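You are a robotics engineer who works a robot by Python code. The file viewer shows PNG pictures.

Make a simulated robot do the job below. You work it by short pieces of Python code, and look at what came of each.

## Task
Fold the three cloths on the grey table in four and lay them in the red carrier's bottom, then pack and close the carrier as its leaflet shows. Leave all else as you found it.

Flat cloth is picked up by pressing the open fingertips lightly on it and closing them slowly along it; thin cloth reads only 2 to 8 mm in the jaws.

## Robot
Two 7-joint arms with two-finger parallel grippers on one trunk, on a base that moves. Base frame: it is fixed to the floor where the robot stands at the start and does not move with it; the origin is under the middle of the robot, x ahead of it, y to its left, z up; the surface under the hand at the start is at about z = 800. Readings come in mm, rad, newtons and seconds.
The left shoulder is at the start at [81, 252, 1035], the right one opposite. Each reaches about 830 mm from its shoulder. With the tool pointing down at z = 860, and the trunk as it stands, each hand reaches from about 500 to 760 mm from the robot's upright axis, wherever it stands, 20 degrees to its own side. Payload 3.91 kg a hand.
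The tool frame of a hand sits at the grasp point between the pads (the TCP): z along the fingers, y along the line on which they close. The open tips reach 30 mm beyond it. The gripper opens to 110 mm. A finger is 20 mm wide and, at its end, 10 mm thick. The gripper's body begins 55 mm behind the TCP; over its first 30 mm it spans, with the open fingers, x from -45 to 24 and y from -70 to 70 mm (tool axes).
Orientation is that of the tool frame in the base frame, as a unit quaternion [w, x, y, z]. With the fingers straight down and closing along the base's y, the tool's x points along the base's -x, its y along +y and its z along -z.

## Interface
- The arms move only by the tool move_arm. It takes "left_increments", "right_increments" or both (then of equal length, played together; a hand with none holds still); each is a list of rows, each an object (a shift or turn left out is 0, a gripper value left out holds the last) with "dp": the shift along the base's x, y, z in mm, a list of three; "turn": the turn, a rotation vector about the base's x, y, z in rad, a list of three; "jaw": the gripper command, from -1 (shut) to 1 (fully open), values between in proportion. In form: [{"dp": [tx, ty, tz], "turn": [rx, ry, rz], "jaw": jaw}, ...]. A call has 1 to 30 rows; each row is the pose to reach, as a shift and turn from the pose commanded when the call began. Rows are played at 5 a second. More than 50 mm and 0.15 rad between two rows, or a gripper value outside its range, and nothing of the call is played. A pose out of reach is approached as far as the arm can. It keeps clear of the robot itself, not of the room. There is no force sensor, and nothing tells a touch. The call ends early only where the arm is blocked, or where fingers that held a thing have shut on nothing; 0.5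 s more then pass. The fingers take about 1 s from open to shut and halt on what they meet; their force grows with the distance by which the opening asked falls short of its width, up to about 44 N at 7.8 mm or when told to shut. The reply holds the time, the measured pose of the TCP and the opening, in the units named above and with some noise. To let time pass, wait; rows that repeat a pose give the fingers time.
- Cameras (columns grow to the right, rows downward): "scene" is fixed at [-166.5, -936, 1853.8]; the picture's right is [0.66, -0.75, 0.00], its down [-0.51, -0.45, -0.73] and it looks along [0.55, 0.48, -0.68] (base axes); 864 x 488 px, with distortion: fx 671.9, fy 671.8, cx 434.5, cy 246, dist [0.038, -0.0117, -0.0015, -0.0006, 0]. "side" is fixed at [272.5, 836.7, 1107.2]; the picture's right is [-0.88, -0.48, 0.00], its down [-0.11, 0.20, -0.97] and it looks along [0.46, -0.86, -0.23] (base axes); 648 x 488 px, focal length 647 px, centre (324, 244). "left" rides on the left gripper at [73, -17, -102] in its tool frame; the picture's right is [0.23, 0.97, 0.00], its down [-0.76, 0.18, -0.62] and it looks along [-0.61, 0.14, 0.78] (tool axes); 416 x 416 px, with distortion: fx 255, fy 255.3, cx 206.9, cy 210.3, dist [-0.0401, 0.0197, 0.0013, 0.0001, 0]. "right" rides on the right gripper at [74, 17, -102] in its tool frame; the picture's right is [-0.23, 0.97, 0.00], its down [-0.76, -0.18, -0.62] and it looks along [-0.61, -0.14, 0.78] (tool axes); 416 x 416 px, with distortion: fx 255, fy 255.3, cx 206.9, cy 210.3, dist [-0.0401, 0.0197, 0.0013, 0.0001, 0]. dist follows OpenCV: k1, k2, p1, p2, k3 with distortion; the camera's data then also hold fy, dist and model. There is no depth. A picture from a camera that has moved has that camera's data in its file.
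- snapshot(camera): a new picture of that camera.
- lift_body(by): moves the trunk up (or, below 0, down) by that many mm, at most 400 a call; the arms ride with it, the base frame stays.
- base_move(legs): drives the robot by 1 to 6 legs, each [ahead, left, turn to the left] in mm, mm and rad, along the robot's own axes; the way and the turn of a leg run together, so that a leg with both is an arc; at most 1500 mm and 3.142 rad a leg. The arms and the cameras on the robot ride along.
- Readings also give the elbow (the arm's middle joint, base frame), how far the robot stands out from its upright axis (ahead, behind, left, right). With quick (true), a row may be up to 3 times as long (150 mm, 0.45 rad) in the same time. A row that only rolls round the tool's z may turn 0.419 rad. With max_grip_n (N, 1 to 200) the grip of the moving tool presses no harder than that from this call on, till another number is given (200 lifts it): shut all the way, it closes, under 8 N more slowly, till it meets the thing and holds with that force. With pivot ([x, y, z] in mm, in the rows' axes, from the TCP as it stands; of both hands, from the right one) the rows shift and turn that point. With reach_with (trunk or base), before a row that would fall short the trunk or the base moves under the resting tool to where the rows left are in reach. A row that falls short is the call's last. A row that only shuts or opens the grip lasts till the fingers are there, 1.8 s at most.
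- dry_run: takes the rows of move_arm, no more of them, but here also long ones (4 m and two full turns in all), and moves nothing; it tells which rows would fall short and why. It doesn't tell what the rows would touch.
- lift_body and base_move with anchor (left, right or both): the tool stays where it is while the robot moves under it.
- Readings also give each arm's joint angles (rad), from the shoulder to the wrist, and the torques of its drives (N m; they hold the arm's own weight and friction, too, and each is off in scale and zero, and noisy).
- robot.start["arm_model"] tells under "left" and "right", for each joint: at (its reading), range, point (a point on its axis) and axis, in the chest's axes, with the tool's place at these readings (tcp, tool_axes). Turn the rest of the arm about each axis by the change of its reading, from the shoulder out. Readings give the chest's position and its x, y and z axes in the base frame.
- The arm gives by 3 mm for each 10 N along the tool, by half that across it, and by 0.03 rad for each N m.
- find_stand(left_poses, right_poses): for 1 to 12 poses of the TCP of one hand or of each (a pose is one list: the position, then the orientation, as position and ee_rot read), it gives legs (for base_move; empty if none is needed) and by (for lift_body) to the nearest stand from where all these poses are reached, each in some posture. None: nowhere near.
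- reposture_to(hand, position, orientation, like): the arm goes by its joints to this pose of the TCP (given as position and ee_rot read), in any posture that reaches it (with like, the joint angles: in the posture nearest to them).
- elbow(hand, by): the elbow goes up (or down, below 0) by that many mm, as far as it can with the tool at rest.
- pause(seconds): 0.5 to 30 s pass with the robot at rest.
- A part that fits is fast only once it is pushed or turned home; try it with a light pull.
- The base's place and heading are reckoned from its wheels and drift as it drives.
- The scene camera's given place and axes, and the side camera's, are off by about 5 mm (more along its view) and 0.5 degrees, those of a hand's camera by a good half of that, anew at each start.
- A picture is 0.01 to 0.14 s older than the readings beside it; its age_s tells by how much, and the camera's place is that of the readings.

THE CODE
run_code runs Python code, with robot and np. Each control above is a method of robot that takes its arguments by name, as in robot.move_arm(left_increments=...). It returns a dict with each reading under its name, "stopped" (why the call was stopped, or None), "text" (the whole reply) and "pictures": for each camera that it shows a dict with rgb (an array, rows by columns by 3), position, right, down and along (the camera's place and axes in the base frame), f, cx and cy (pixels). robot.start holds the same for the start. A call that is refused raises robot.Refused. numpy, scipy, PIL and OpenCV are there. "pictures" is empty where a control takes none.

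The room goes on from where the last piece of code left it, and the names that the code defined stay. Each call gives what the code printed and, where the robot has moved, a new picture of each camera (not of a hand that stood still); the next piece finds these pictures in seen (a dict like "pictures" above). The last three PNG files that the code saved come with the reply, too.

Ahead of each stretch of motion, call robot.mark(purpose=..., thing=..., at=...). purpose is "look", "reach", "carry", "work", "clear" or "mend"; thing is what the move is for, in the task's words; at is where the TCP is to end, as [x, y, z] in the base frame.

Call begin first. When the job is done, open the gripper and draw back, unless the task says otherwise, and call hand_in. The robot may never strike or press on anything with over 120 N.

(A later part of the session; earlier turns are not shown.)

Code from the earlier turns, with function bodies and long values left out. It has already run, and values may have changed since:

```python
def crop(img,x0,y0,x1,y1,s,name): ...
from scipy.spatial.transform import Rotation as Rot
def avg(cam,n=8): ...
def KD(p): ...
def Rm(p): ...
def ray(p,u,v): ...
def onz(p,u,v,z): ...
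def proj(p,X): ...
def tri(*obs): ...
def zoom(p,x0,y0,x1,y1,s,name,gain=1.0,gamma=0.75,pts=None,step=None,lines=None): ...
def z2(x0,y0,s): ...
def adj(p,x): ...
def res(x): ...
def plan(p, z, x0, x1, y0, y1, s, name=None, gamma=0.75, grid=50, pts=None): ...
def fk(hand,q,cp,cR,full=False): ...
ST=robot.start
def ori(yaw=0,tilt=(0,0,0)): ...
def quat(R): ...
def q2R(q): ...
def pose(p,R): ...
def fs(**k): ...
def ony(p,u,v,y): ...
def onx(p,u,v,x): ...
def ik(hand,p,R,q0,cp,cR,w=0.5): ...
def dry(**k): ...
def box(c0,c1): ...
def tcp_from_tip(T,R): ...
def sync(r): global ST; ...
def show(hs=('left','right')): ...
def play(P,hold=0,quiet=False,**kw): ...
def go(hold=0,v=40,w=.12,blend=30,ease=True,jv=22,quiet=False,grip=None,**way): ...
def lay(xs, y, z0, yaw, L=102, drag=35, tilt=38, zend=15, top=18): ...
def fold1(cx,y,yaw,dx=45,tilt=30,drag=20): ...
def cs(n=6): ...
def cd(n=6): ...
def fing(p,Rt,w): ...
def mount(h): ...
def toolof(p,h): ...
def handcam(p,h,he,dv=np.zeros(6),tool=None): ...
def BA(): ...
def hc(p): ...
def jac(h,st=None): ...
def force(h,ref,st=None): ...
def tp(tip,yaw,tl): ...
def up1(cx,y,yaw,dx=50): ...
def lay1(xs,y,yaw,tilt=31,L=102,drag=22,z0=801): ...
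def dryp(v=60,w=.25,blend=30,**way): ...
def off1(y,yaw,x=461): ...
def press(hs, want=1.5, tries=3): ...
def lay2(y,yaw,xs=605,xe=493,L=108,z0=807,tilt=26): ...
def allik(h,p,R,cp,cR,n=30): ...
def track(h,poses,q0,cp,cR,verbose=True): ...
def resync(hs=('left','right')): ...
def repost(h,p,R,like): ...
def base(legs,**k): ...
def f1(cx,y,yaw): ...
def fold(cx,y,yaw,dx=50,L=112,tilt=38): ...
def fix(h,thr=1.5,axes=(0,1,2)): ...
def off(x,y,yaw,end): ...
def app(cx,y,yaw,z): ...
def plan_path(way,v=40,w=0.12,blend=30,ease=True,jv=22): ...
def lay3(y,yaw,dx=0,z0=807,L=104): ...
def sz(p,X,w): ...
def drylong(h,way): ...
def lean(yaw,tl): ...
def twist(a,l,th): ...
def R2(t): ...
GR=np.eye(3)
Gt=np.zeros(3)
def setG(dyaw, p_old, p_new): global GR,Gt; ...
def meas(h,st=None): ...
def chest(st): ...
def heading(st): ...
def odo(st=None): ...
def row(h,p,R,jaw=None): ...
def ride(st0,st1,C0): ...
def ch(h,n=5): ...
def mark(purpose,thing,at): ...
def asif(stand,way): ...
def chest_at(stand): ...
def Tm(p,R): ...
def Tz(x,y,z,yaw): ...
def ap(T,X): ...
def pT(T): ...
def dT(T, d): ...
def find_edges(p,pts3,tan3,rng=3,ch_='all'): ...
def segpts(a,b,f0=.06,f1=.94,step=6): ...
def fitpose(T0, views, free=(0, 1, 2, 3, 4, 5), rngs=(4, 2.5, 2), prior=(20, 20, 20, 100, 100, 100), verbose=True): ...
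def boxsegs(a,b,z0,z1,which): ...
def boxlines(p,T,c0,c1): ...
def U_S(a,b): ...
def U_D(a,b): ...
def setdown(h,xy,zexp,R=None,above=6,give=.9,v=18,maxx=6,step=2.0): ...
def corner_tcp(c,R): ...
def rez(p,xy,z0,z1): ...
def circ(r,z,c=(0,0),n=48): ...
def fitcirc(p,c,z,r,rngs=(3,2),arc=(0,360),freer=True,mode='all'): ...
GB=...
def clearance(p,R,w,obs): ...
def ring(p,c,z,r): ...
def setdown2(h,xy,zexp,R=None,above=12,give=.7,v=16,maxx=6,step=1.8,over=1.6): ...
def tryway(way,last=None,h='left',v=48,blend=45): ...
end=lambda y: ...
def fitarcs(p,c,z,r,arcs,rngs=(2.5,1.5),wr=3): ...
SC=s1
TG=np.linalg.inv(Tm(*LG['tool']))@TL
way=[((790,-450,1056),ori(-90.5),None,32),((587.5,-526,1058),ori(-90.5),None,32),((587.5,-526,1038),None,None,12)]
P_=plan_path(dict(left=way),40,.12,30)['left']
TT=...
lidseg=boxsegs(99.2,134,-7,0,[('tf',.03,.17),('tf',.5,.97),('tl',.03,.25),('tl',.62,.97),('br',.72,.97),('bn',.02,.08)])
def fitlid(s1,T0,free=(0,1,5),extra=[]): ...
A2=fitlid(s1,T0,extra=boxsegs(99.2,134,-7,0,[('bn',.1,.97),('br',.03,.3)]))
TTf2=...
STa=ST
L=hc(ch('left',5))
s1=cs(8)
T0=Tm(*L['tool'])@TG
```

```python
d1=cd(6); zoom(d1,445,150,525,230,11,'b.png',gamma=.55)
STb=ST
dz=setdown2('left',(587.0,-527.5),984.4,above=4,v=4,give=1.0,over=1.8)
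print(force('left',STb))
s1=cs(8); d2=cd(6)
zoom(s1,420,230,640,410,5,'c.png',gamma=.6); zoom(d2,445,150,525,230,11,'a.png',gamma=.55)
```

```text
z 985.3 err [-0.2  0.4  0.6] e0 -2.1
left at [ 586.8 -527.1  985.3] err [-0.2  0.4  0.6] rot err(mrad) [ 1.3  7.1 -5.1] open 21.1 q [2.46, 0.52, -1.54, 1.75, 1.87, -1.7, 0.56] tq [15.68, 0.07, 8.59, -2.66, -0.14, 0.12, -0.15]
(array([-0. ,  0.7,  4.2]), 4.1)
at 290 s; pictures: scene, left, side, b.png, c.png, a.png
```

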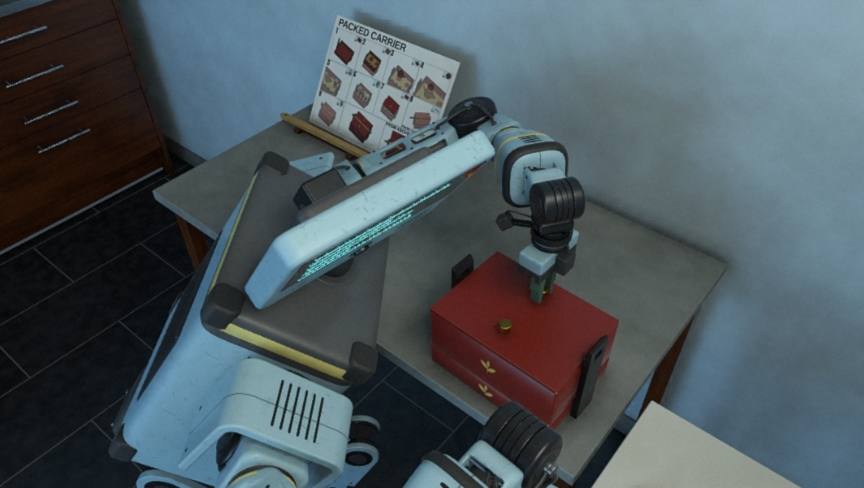

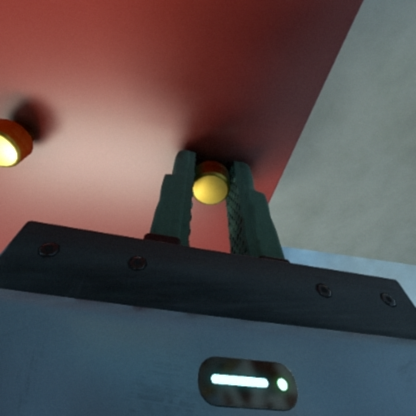

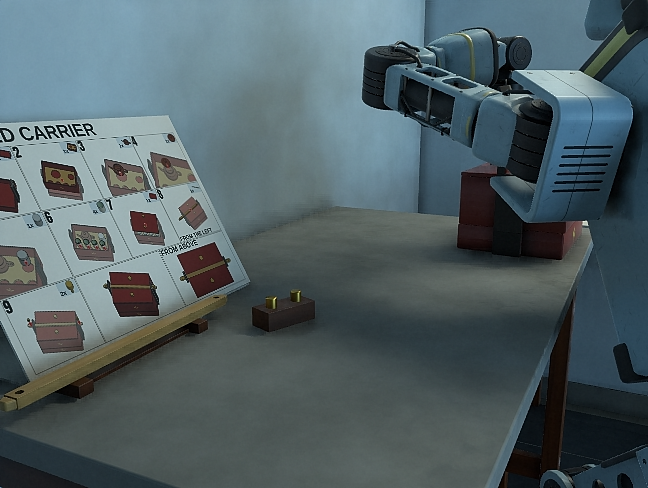

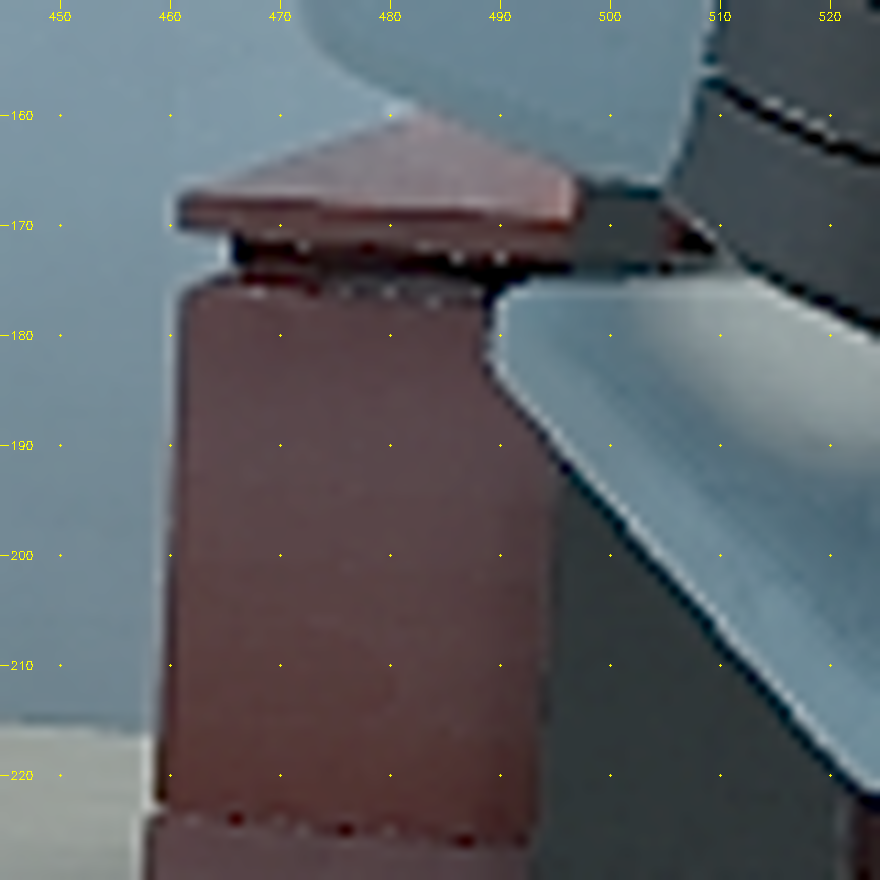

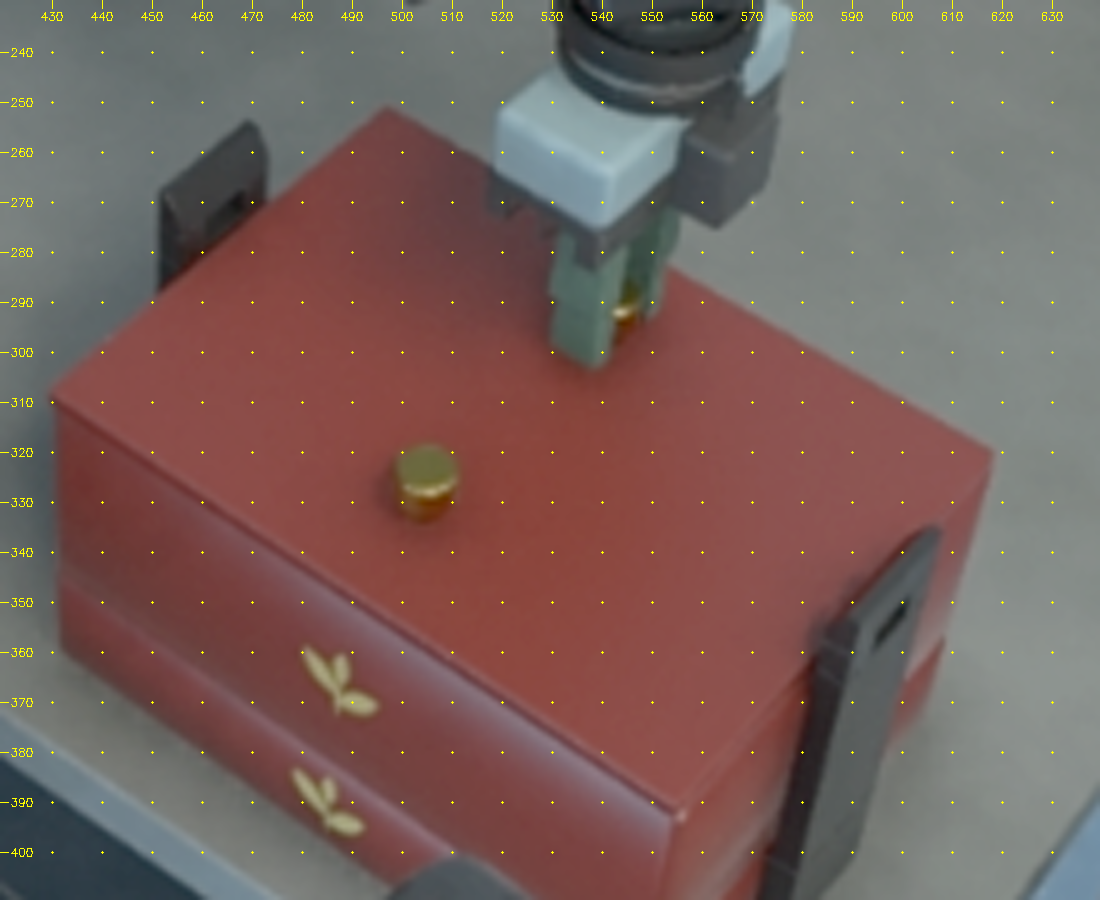

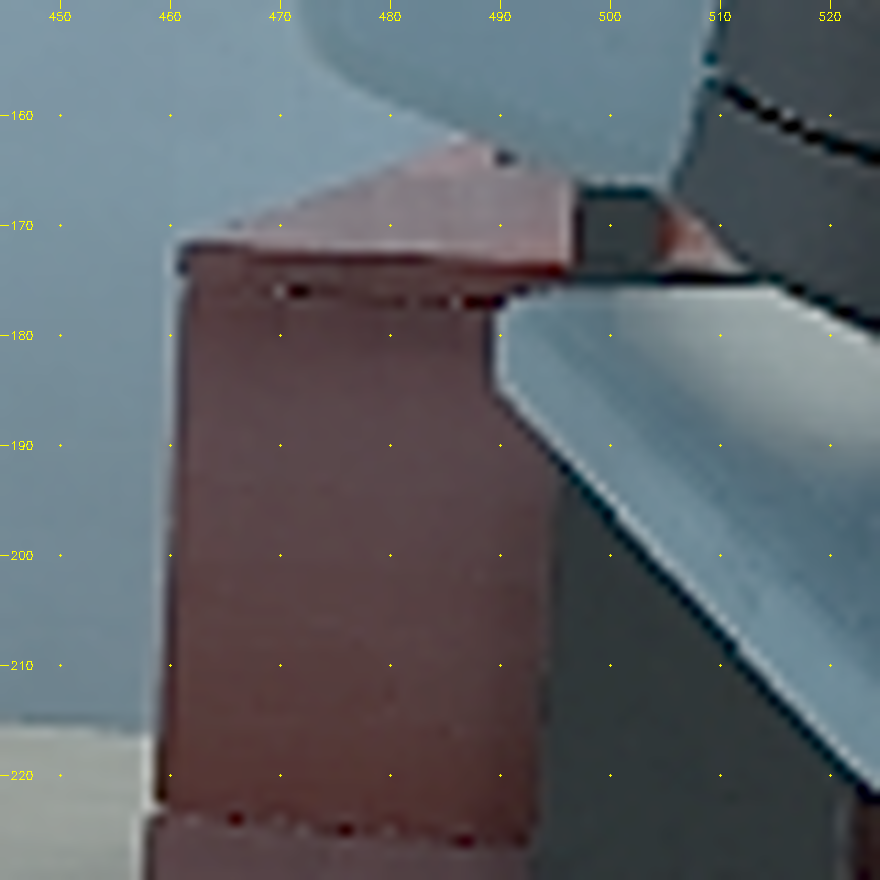

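```python
print(odo(),ST['stands out'],ST['right_elbow'],meas('right')[0])
def stand_of(S_,th):
    t=np.radians(th); b=np.array(S_,float)-Rot.from_euler('z',t).as_matrix()[:2,:2]@[81,252]; return np.array([b[0],b[1],t])
seq=[((520,440,975),-78),((525,200,978),-88),((532,-30,978),-90),((532,-200,978),-90),((532,-368,978),-90),((532,-368,1030),-90),((640,-100,960),-60),((718,150,900),-20),((718,150,855),-20),((718,150,920),-20),((620,-150,1040),-60),((532,-368,1040),-90),((532,-368,990),-90),((532,-368,1040),-90),((704,111,900),-20),((704,111,855),-20),((704,111,920),-20),((640,-300,1050),-60),((532,-689,1045),-90),((532,-689,990),-90)]
for S_,th in [((250,-200),-40),((250,-200),-30),((280,-200),-40),((230,-200),-40)]:
    st=stand_of(S_,th); cp,cR=chest_at(st); q=np.array([2.1,2.4,-1.4,1.0,1.6,-1.7,-1.8]); out=[]
    for P_,y in seq:
        q,e1,e2=ik('left',np.array(P_,float),ori(y),q,cp,cR); out.append((q.round(2).tolist(),round(e1,1)))
    print(S_,th,st.round(2))
    for i in (0,2,3,4,8,11,18): print('   ',seq[i],out[i])
```

```text
[ 191.2 -214.2   -0.9] [550.0, 320.0, 460.0, 620.0] [-135.9, -701.1, 1151.9] [ 188.3 -743.  1010. ]
(250, -200) -40 [  26.  -341.    -0.7]
    ((520, 440, 975), -78) ([1.7, 2.0, -1.1, 0.19, 1.54, -1.6, -2.44], np.float64(33.8))
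    ((532, -30, 978), -90) ([1.73, 2.38, -0.99, 2.16, 1.97, -1.61, -0.99], np.float64(0.0))
    ((532, -200, 978), -90) ([1.57, 1.85, -0.58, 2.32, 1.97, -1.76, -0.28], np.float64(0.0))
    ((532, -368, 978), -90) ([2.06, 1.11, -0.99, 2.17, 1.82, -2.0, 0.23], np.float64(0.0))
    ((718, 150, 855), -20) ([2.21, 1.84, -1.56, 1.05, 1.53, -1.61, -0.45], np.float64(0.0))
    ((532, -368, 1040), -90) ([0.41, 2.37, 0.45, 2.06, 2.35, -1.36, -0.21], np.float64(0.0))
    ((532, -689, 1045), -90) ([-0.62, 2.56, 1.57, 1.59, 1.85, -1.42, 0.16], np.float64(72.2))
(250, -200) -30 [  53.9 -377.7   -0.5]
    ((520, 440, 975), -78) ([1.39, 1.87, -0.99, 0.19, 1.76, -1.58, -2.44], np.float64(33.7))
    ((532, -30, 978), -90) ([1.41, 2.35, -0.82, 2.16, 2.08, -1.42, -1.08], np.float64(0.0))
    ((532, -200, 978), -90) ([0.85, 2.39, -0.21, 2.32, 2.27, -1.16, -0.65], np.float64(0.0))
    ((532, -368, 978), -90) ([0.28, 2.56, 0.44, 2.17, 2.38, -1.06, -0.28], np.float64(0.0))
    ((718, 150, 855), -20) ([0.51, 1.93, -0.62, 1.05, 2.28, -1.21, -0.59], np.float64(0.0))
    ((532, -368, 1040), -90) ([0.37, 2.56, 0.49, 2.06, 2.48, -1.24, -0.35], np.float64(0.0))
    ((532, -689, 1045), -90) ([-0.6, 2.56, 1.57, 1.77, 1.88, -1.24, 0.17], np.float64(102.9))
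(280, -200) -40 [  56.  -341.    -0.7]
    ((520, 440, 975), -78) ([1.74, 2.04, -1.1, 0.19, 1.5, -1.64, -2.48], np.float64(28.1))
    ((532, -30, 978), -90) ([1.78, 2.45, -1.01, 2.25, 1.99, -1.62, -0.99], np.float64(0.0))
    ((532, -200, 978), -90) ([1.33, 2.11, -0.44, 2.42, 2.1, -1.51, -0.35], np.float64(0.0))
    ((532, -368, 978), -90) ([0.41, 2.43, 0.34, 2.25, 2.31, -1.12, -0.13], np.float64(0.0))
    ((718, 150, 855), -20) ([1.0, 2.06, -1.22, 1.21, 2.33, -1.12, -0.58], np.float64(0.0))
    ((532, -368, 1040), -90) ([0.55, 2.56, 0.29, 2.14, 2.52, -1.21, -0.31], np.float64(0.0))
    ((532, -689, 1045), -90) ([-0.6, 2.56, 1.57, 1.66, 1.88, -1.4, 0.23], np.float64(73.9))
(230, -200) -40 [   6.  -341.    -0.7]
    ((520, 440, 975), -78) ([1.67, 1.98, -1.14, 0.19, 1.62, -1.57, -2.41], np.float64(37.9))
    ((532, -30, 978), -90) ([1.65, 2.34, -0.97, 2.1, 1.98, -1.57, -1.01], np.float64(0.0))
    ((532, -200, 978), -90) ([1.19, 2.05, -0.39, 2.25, 2.04, -1.52, -0.44], np.float64(0.0))
    ((532, -368, 978), -90) ([0.36, 2.46, 0.26, 2.11, 2.33, -1.12, -0.29], np.float64(0.0))
    ((718, 150, 855), -20) ([0.75, 1.91, -0.95, 0.92, 2.35, -1.24, -0.64], np.float64(0.0))
    ((532, -368, 1040), -90) ([0.47, 2.56, 0.24, 2.0, 2.5, -1.23, -0.42], np.float64(0.0))
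    ((532, -689, 1045), -90) ([-0.62, 2.56, 1.57, 1.55, 1.84, -1.43, 0.12], np.float64(71.7))
at 290 s; pictures: none, as the robot has not moved
```

```python
def pq(P_,R):
    p=GR.T@(np.array(P_,float)-Gt); q=Rot.from_matrix(GR.T@R).as_quat(); return [*np.round(p,1).tolist(),*np.round([q[3],*q[:3]],4).tolist()]
for z in (1250,1400,1550):
    r=robot.find_stand(left_poses=[pq((700,-400,z),ori(-50))]); print(z,r['text'])
r=robot.find_stand(left_poses=[pq(P_,ori(y)) for P_,y in [((532,-30,978),-90),((532,-200,978),-90),((532,-368,978),-90),((718,150,855),-20),((532,-368,1040),-90),((532,-689,1045),-90)]]); print(r['text'])
print([k for k in robot.start.keys()]); print(robot.start['text'][:1500])
```

```text
1250 legs: []
by: 100.0
1400 legs: [[75.0, 0.0, 0.0]]
by: 200.0
1550 legs: None
by: None
legs: [[0.0, -75.0, 0.0], [0.0, 0.0, -0.262]]
by: -100.0
['stopped', 'text', 'clock', 'left_position', 'left_ee_rot', 'left_gripper_width', 'left_joint angles', 'left_joint torques', 'left_elbow', 'right_position', 'right_ee_rot', 'right_gripper_width', 'right_joint angles', 'right_joint torques', 'right_elbow', 'trunk travel left (down, up)', 'robot x, y, heading', 'stands out', 'chest position', 'chest axes', 'pictures', 'arm_model']
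clock: 0.0
left_position: [424.6, -81.4, 1000.5]
left_ee_rot: [0.001, 0.001, 1.0, -0.002]
left_gripper_width: 110.2
left_joint angles: [2.461, -0.002, -1.431, 1.536, 1.868, -1.712, 1.578]
left_joint torques: [15.08, 2.14, 8.28, -2.53, -0.15, 0.05, -0.12]
left_elbow: [398.2, 221.8, 1137.9]
right_position: [405.6, -439.3, 1005.6]
right_ee_rot: [-0.003, 0.001, 1.0, -0.003]
right_gripper_width: 110.2
right_joint angles: [0.489, 1.958, 0.337, 1.957, 2.009, -1.632, 0.485]
right_joint torques: [9.11, 11.25, 8.26, -3.88, 0.11, -0.11, -0.03]
right_elbow: [122.8, -555.8, 1166.9]
trunk travel left (down, up): [-296.0, 218.0]
robot x, y, heading: [1.3, 0.7, 0.002]
stands out: [490.0, 320.0, 310.0, 640.0]
chest position: [64.9, -0.1, 1046.5]
chest axes: [[0.8309, 0.0, -0.5564], [0.0, 1.0, 0.0], [0.5564, 0.0, 0.8309]]
at 290 s; pictures: scene, side
```

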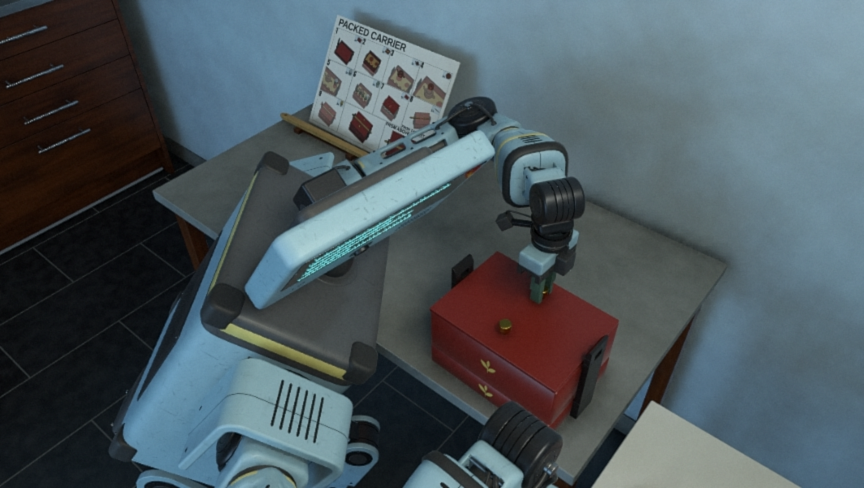

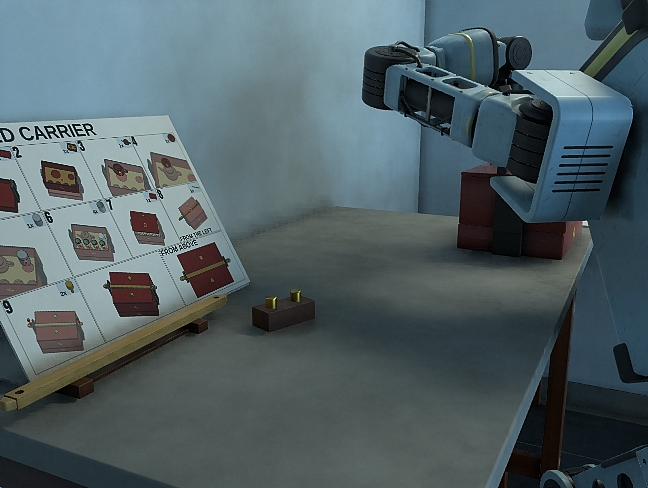

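```python
way=[((587,-527.3,1015),None,40,20),((680,-480,1035),None,None,40),((810,-330,990),ori(-88),None,48),((850,-90,940),ori(-88),None,48),((795,200,920),ori(-88),None,48),((800,466,905),ori(-88),44,40)]
P_=plan_path(dict(left=way),40,.12,50)['left']; print(len(P_),[tuple(np.round(p[0]).astype(int).tolist()) for p in P_])
ok=tryway(way,((800.7,470,845),None),blend=50)
r=robot.dry_run(left_increments=[row('left',*p[:2]) for p in P_[:30]]); print(r['text'])
if ok and 'every row is in reach' in r['text']:
    mark('clear','carrier lid',(587,-527,1015))
    go(left=[(None,None,40)],jv=200,hold=1,quiet=True)
    mark('reach','bar',(800.7,470,845))
    go(left=way,blend=50)
    L=hc(ch('left',6)); LB=L
    plan(L,828,750,850,300,520,5,'a.png',gamma=.7,grid=10)
    s1=cs(8); d1=cd(8); SL=s1; DL=d1
    zoom(s1,420,230,640,430,5,'c.png',gamma=.6); zoom(d1,445,130,605,270,6.5,'b.png',gamma=.55)
```

```text
28 [(587, -527, 993), (590, -526, 1009), (610, -515, 1020), (645, -498, 1027), (678, -476, 1030), (710, -446, 1025), (740, -411, 1014), (770, -376, 1004), (798, -339, 993), (815, -298, 983), (823, -252, 974), (831, -206, 964), (838, -161, 955), (845, -115, 946), (845, -68, 939), (837, -22, 935), (828, 25, 932), (819, 71, 929), (811, 118, 926), (802, 164, 922), (797, 208, 920), (796, 249, 917), (797, 288, 915), (797, 328, 913), (798, 367, 911), (799, 407, 908), (800, 446, 906), (800, 466, 905)]
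NO [799. 437. 907.] left hand would fall short: row 26, 27, 28 (row 26: the arm is stretched; short by 26.0 mm and 0.0 rad; no clear posture reaches the last pose from here; it does with the base 0.0 mm ahead and 100.0 to the left; with reach_with th
left hand would fall short: row 27, 28 (row 27: the arm is stretched; short by 35.0 mm and 0.0 rad; no clear posture reaches the last pose from here; it does with the base 0.0 mm ahead and 100.0 to the left; it does with the tool turned by [0.367, -0.367, 0.0] rad about the base axes; with reach_with the robot looks for a place from which the rows are in reach)
at 290 s; pictures: scene, side
```

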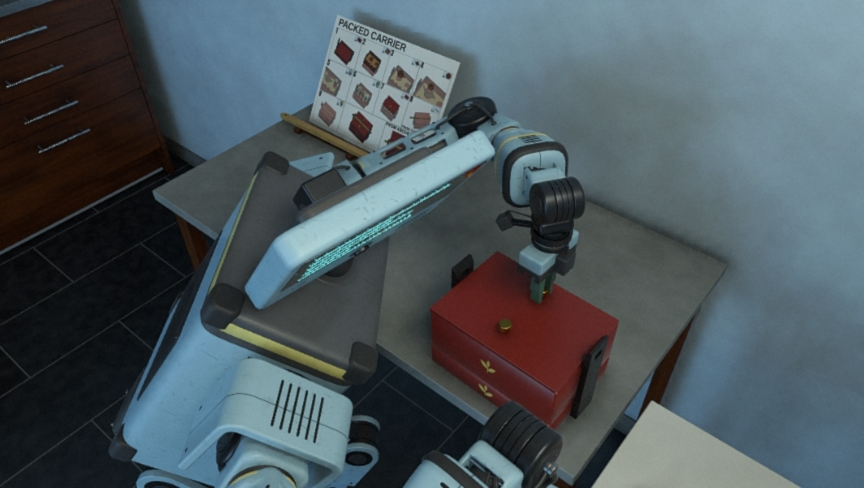

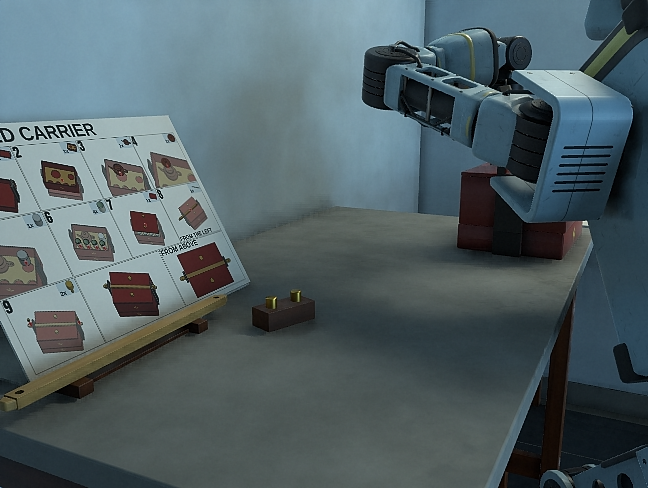

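```python
way=[((587,-527.3,1015),None,40,20),((680,-480,1030),ori(-72),None,40),((810,-330,985),ori(-25),None,48),((850,-90,935),ori(35),None,48),((811,142,905),ori(92),44,40)]
P_=plan_path(dict(left=way),40,.14,50)['left']; print(len(P_),[tuple(np.round(p[0]).astype(int).tolist()) for p in P_])
LEAF=np.array([[850+(z-805)*.557,y,z] for z in range(805,1070,6) for y in range(4,430,6)],float)
def leafclear(P_):
    m=1e9
    for p,R,w in P_:
        X=(LEAF-p)@R
        for a,b in GB+[([-10,-w/2-16,-57],[10,w/2+16,30])]:
            m=min(m,np.linalg.norm(np.maximum(0,np.maximum(np.array(a)-X,X-np.array(b))),axis=1).min())
    return m
print(leafclear(P_),leafclear([(np.array([812,149,845.]),ori(92),40)]))
ok=tryway(way,((812,149,845),None),blend=50)
r=robot.dry_run(left_increments=[row('left',*p[:2]) for p in P_[:30]]); print(r['text'])
if ok and 'every row is in reach' in r['text'] and leafclear(P_)>20:
    mark('clear','carrier lid',(587,-527,1015))
    go(left=[(None,None,40)],jv=200,hold=1,quiet=True)
    mark('reach','bar',(812,149,845))
    go(left=way,blend=50,w=.14)
    L=hc(ch('left',6)); LB=L
    plan(L,828,690,860,90,320,5,'a.png',gamma=.7,grid=10)
    s1=cs(8); d1=cd(8); SL=s1; DL=d1
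    zoom(s1,420,230,640,430,5,'c.png',gamma=.6); zoom(d1,445,130,605,270,6.5,'b.png',gamma=.55)
```

```text
26 [(587, -527, 993), (590, -526, 1009), (611, -515, 1019), (646, -497, 1024), (677, -477, 1026), (703, -454, 1022), (725, -428, 1014), (747, -403, 1007), (769, -377, 999), (790, -351, 992), (806, -323, 984), (816, -293, 977), (821, -261, 971), (827, -229, 964), (832, -198, 957), (837, -166, 951), (843, -134, 944), (846, -102, 938), (845, -69, 933), (841, -37, 928), (836, -4, 924), (830, 28, 920), (825, 61, 916), (819, 93, 911), (814, 126, 907), (811, 142, 905)]
25.701397216884235 6.459910986694107
NO [812. 142. 890.] left hand would fall short: row 20, 21 (row 20: joint 7 at its end (1 is at the shoulder); short by 9.0 mm and 1.326 rad; another posture of the arm reaches the last pose; with reach_with the robot looks for a place from which the
left hand would fall short: row 26 (row 26: joint 7 at its end (1 is at the shoulder); short by 5.0 mm and 1.344 rad; another posture of the arm reaches the last pose; with reach_with the robot looks for a place from which the rows are in reach)
at 290 s; pictures: scene, side
```

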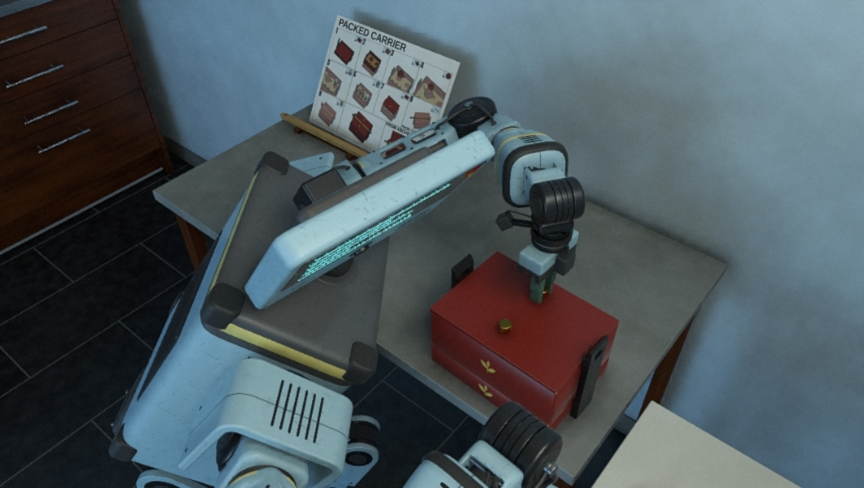

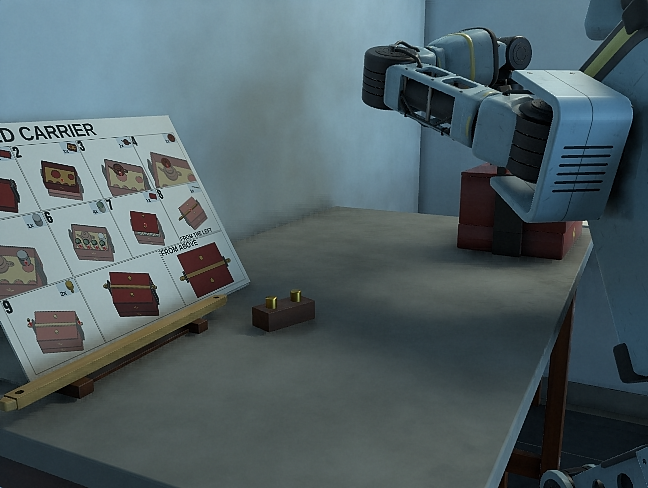

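```python
way=[((587,-527.3,1015),None,40,20),((680,-480,1030),ori(-72),None,40),((810,-330,985),ori(-25),None,48),((845,-90,935),ori(35),None,48),((810,142,905),ori(87),36,40)]
P_=plan_path(dict(left=way),40,.14,50)['left']; print(len(P_),leafclear(P_))
r=robot.dry_run(left_increments=[row('left',*p[:2]) for p in P_[:30]]+[row('left',np.array([812,149,845.]),ori(88))]); print(r['text'])
if 'every row is in reach' in r['text'] and leafclear(P_)>20:
    mark('clear','carrier lid',(587,-527,1015))
    go(left=[(None,None,40)],jv=200,hold=1,quiet=True)
    mark('reach','bar',(812,149,845))
    go(left=way,blend=50,w=.14)
    L=hc(ch('left',6)); LB=L
    plan(L,828,690,860,90,320,5,'a.png',gamma=.7,grid=10)
    s1=cs(8); d1=cd(8); SL=s1; DL=d1
    zoom(s1,420,230,640,430,5,'c.png',gamma=.6); zoom(d1,445,130,605,270,6.5,'b.png',gamma=.55)
```

```text
26 29.824430947812086
every row is in reach
rows 25 clock 296.4 chest [226.8, -275.0, 1047.5]
left at [809.6 142.6 903.1] err [-0.4  0.6 -1.9] rot err(mrad) [0.  5.7 2.5] open 37.1 q [2.07, 2.34, -1.4, 1.75, 1.65, -1.67, 1.83] tq [-7.1, 1.78, 9.19, -0.98, -0.22, 0.0, -0.09]
at 296 s; pictures: scene, left, side, a.png, c.png, b.png
```

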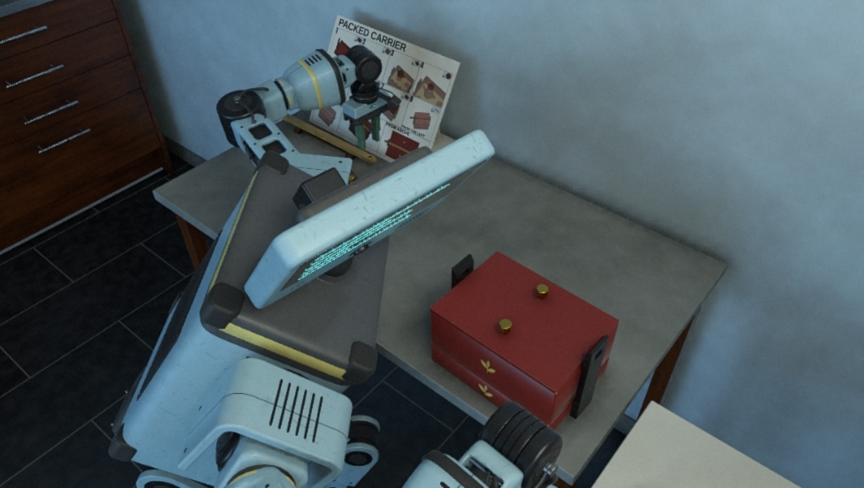

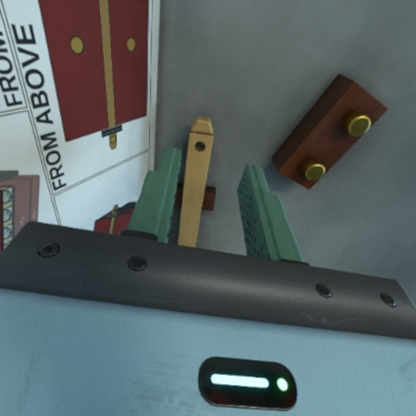

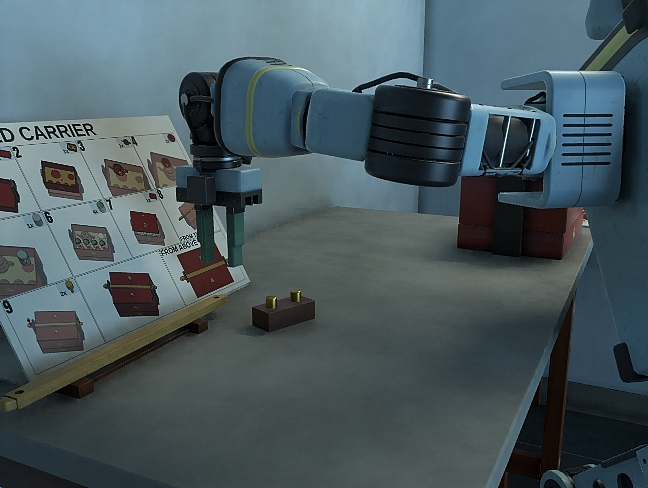

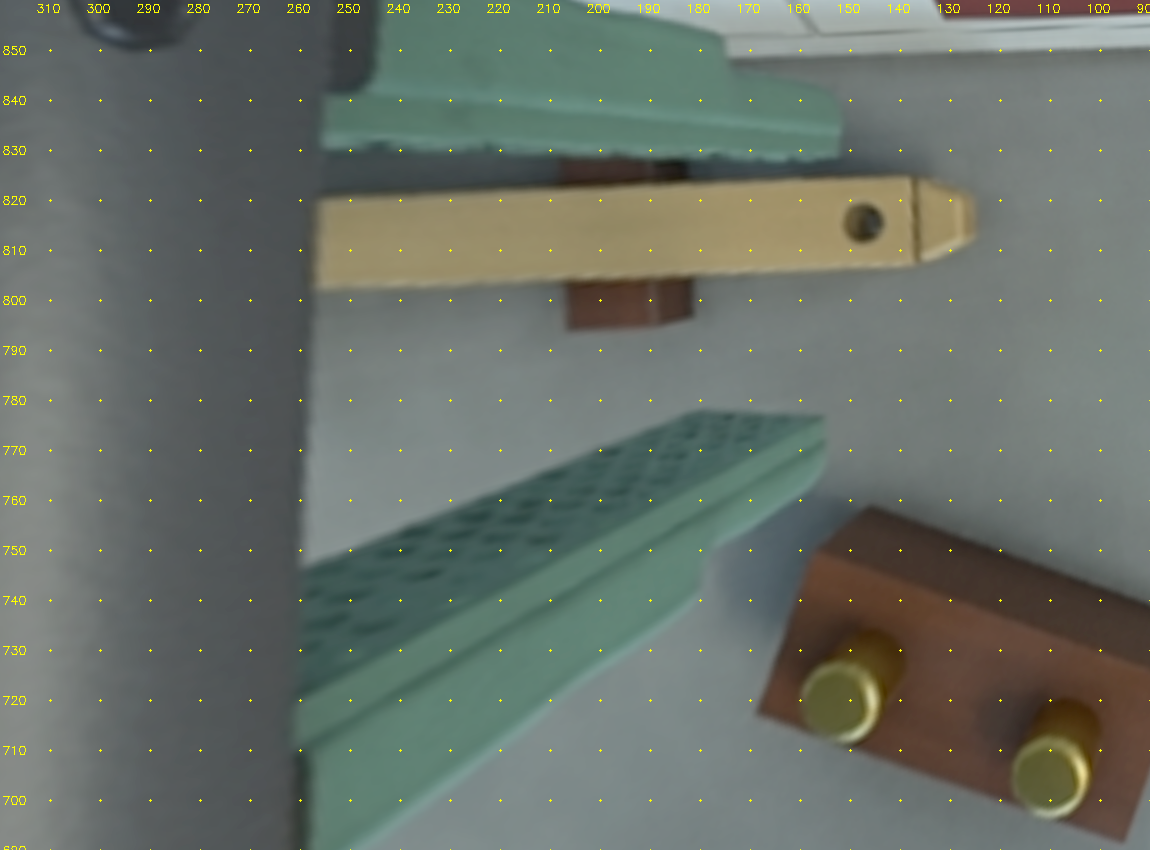

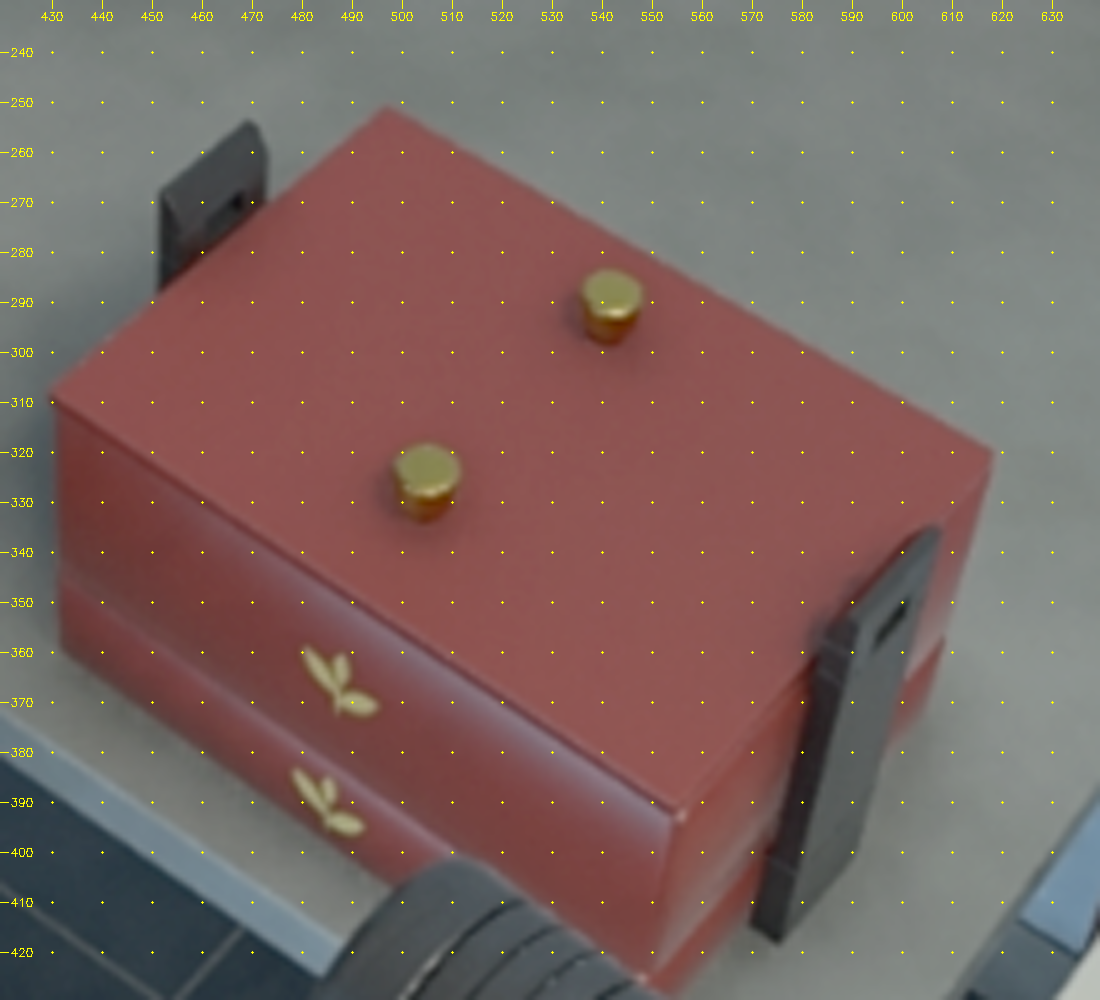

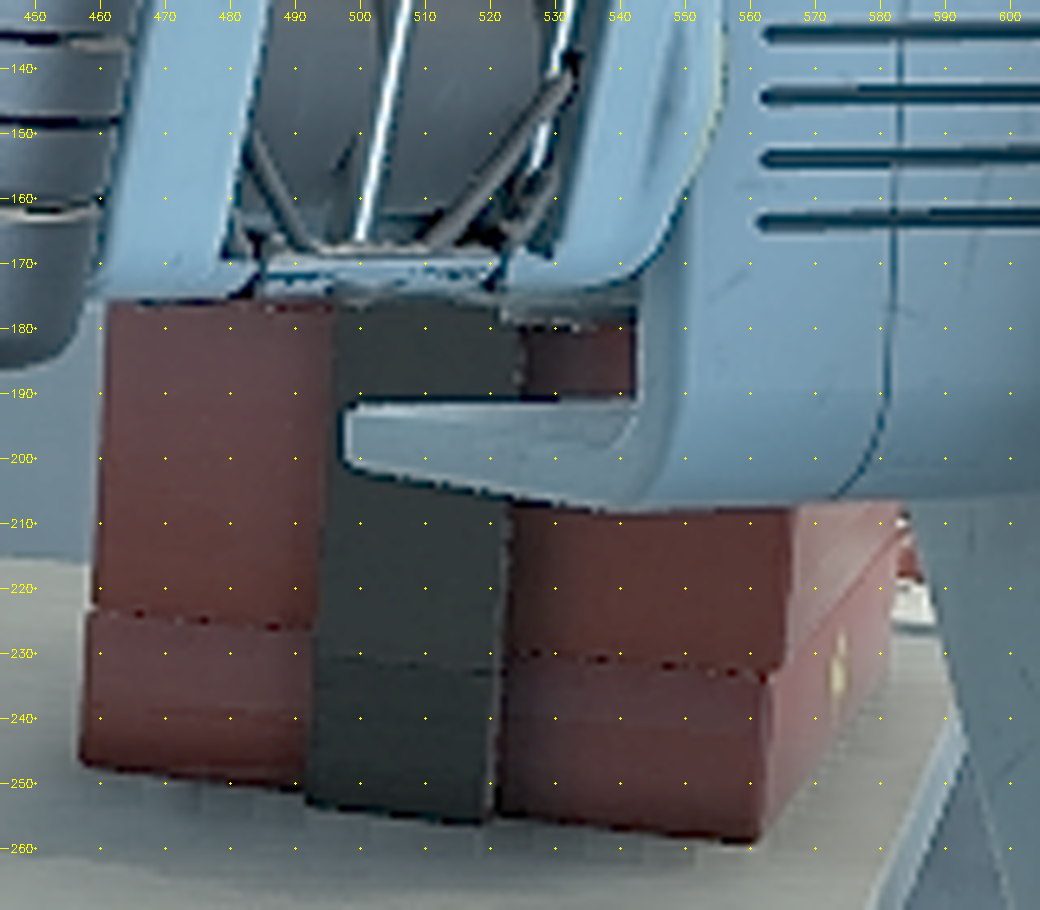

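```python
barseg=lambda y0,y1:[segpts((s*8.8,y0,0),(s*8.8,y1,0)) for s in (1,-1)]
TB=fitpose(Tz(815.6,147.3,828,2.3),[(LB,barseg(-8,100),'all')],free=(0,5),rngs=(2,1.5))
print(fitcirc(LB,(815.6,147.3),828,3.8,rngs=(1.5,1.2)))
for c in ((726.5,146.3),(712.5,107.2)): print(fitcirc(LB,c,839.5,7.2,rngs=(1.5,1.2)))
yb=pT(TB)[1][2]
go(left=[((815.9,146,878),ori(90+yb),34),((815.9,146,844),None,34)],v=20,quiet=True)
go(left=[(None,None,0)],jv=200,grip=200,hold=2)
L=hc(ch('left',5)); LBg=L; STg=ST
TBg=fitpose(TB,[(L,barseg(-30+22,-6)+barseg(25,60),'all')],free=(0,5),rngs=(2,1.5))
d1=cd(6); DBg=d1
zoom(L,100,60,330,280,4,'a.png',lines=[proj(L,ap(TB,np.linspace((s*8.8,-10,0),(s*8.8,90,0),8))) for s in(1,-1)]+[ring(L,TB[:2,3],828,3.9)])
zoom(d1,0,270,260,430,4,'b.png')
```

```text
fit ([815.6, 147.3, 828.0], [0.0, 0.0, 2.21]) shift [-0.   0.   0.   0.   0.  -1.5] edge residuals [(15, -0.35), (15, 0.47)]
(array([815.5, 147.5]), 3.82, 60, 0.04)
(array([726.5, 146.6]), 7.48, 54, 0.12)
(array([712.5, 107.3]), 7.29, 52, 0.16)
rows 3 clock 298.7 chest [226.9, -275.1, 1046.6]
left at [815.4 146.3 842.6] err [-0.5  0.3 -1.4] rot err(mrad) [-0.1  2.8  2.1] open 17.3 q [2.12, 2.33, -1.58, 1.73, 1.59, -1.54, 1.91] tq [-6.55, 1.09, 8.68, -0.82, -0.2, 0.0, -0.13]
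fit ([814.5, 147.3, 828.0], [0.0, 0.0, 1.78]) shift [-1.   0.   0.   0.   0.  -7.5] edge residuals [(1, 0.1), (3, -1.21), (3, 1.02), (4, 0.04)]
at 299 s; pictures: scene, left, side, a.png, b.png
```

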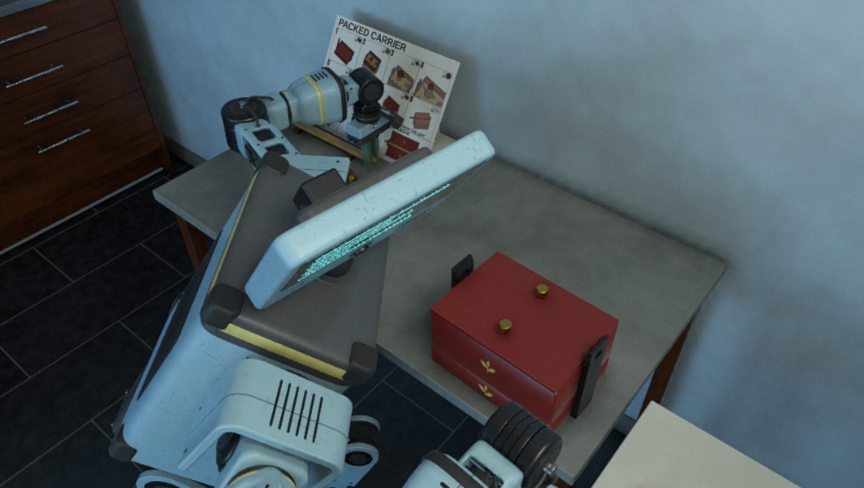

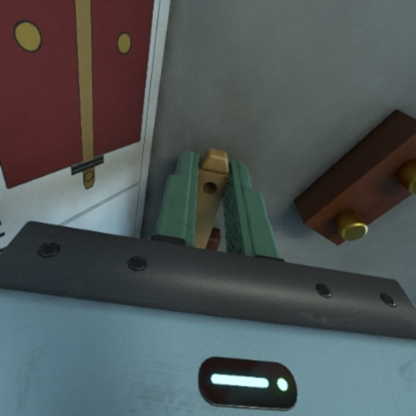

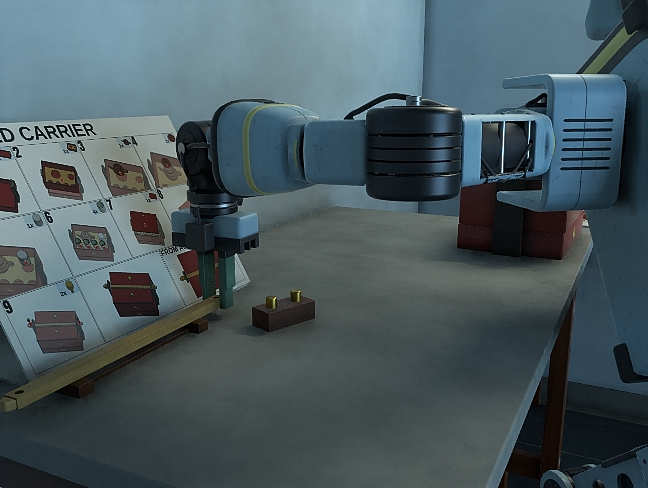

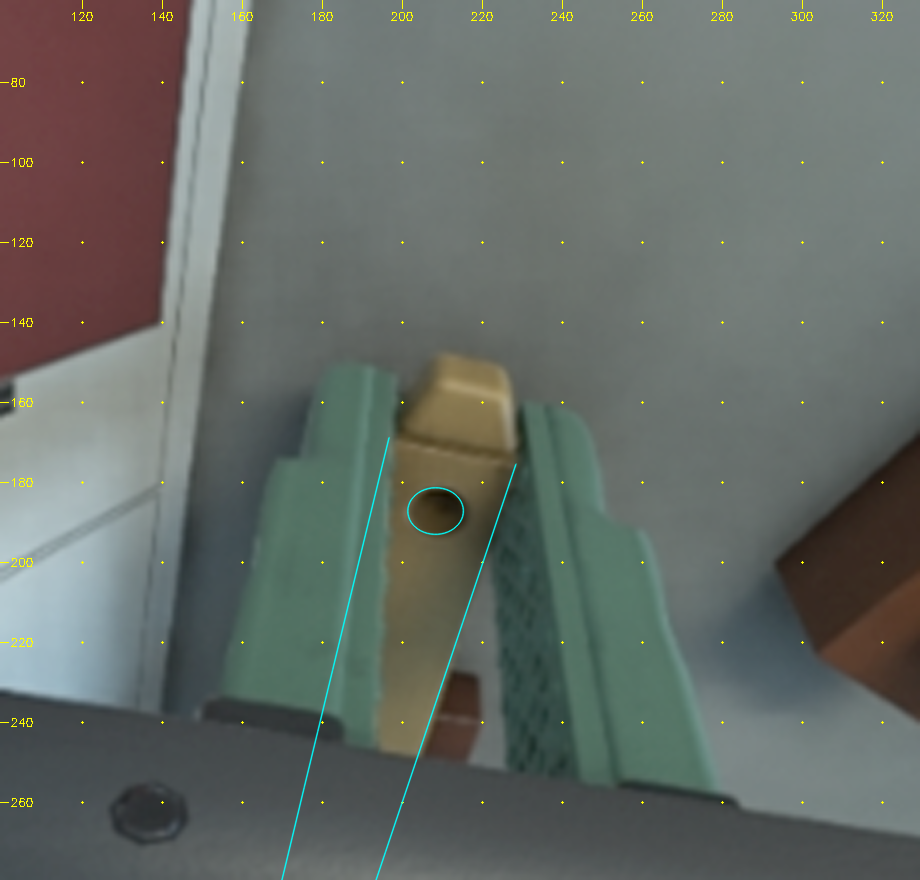

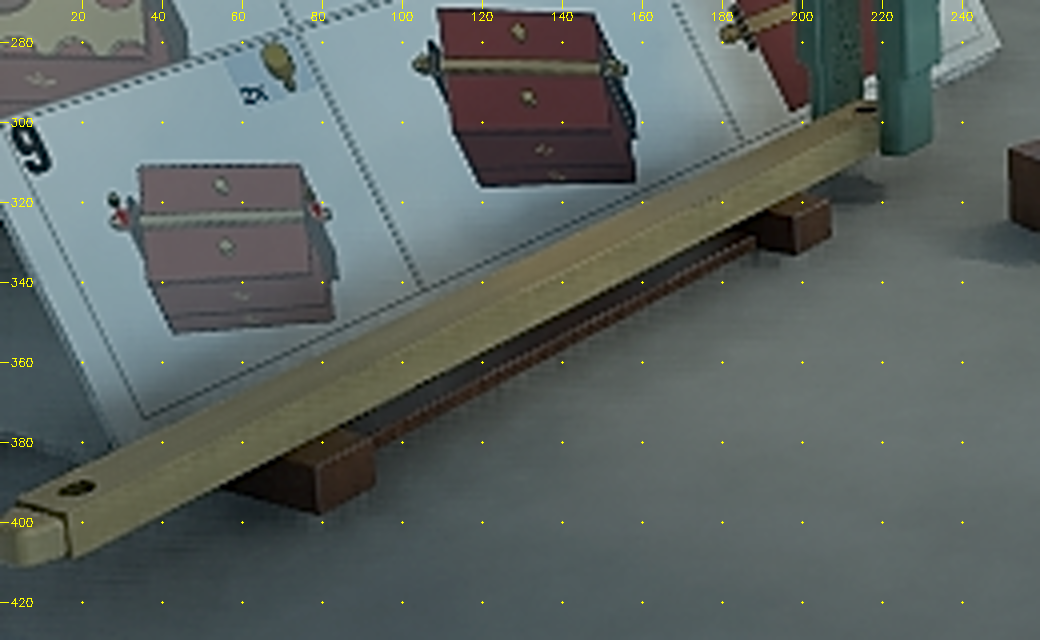

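```python
TBG=np.linalg.inv(Tm(*LBg['tool']))@TB; print(pT(TBG))
mark('carry','bar',(532,-20,978))
go(left=[((815,146,865),None,None,10),((790,146,893),None,None,16)],blend=10)
L=hc(ch('left',4)); d1=cd(6); s1=cs(6)
T0=Tm(*L['tool'])@TBG; print(pT(T0), ap(T0,[[0,322,0]]))
B0,B1=(-8.9,-10,-12),(8.9,332,0)
zoom(d1,0,230,280,400,4,'b.png',lines=boxlines(d1,T0,B0,B1))
zoom(L,100,60,330,280,4,'a.png',lines=[proj(L,ap(T0,np.linspace((s*8.8,-10,0),(s*8.8,90,0),8))) for s in(1,-1)]+[ring(L,T0[:2,3],T0[2,3],3.9)])
print(ST['trunk travel left (down, up)'])
```

```text
([-2.0, -0.9, 14.5], [-127.4, 126.74, 0.2])
rows 6 clock 300.3 chest [226.7, -274.7, 1047.4]
left at [789.7 146.7 892. ] err [-0.3  0.7 -1. ] rot err(mrad) [-2.9  2.7  2.1] open 17.3 q [2.09, 2.4, -1.43, 1.81, 1.65, -1.65, 1.92] tq [-7.97, 1.61, 8.82, -1.34, -0.12, -0.08, -0.19]
([790.0, 147.5, 877.6], [-0.14, -0.02, 2.22]) [[777.5 469.3 876.8]]
[-297.0, 218.0]
at 300 s; pictures: scene, left, side, b.png, a.png
```

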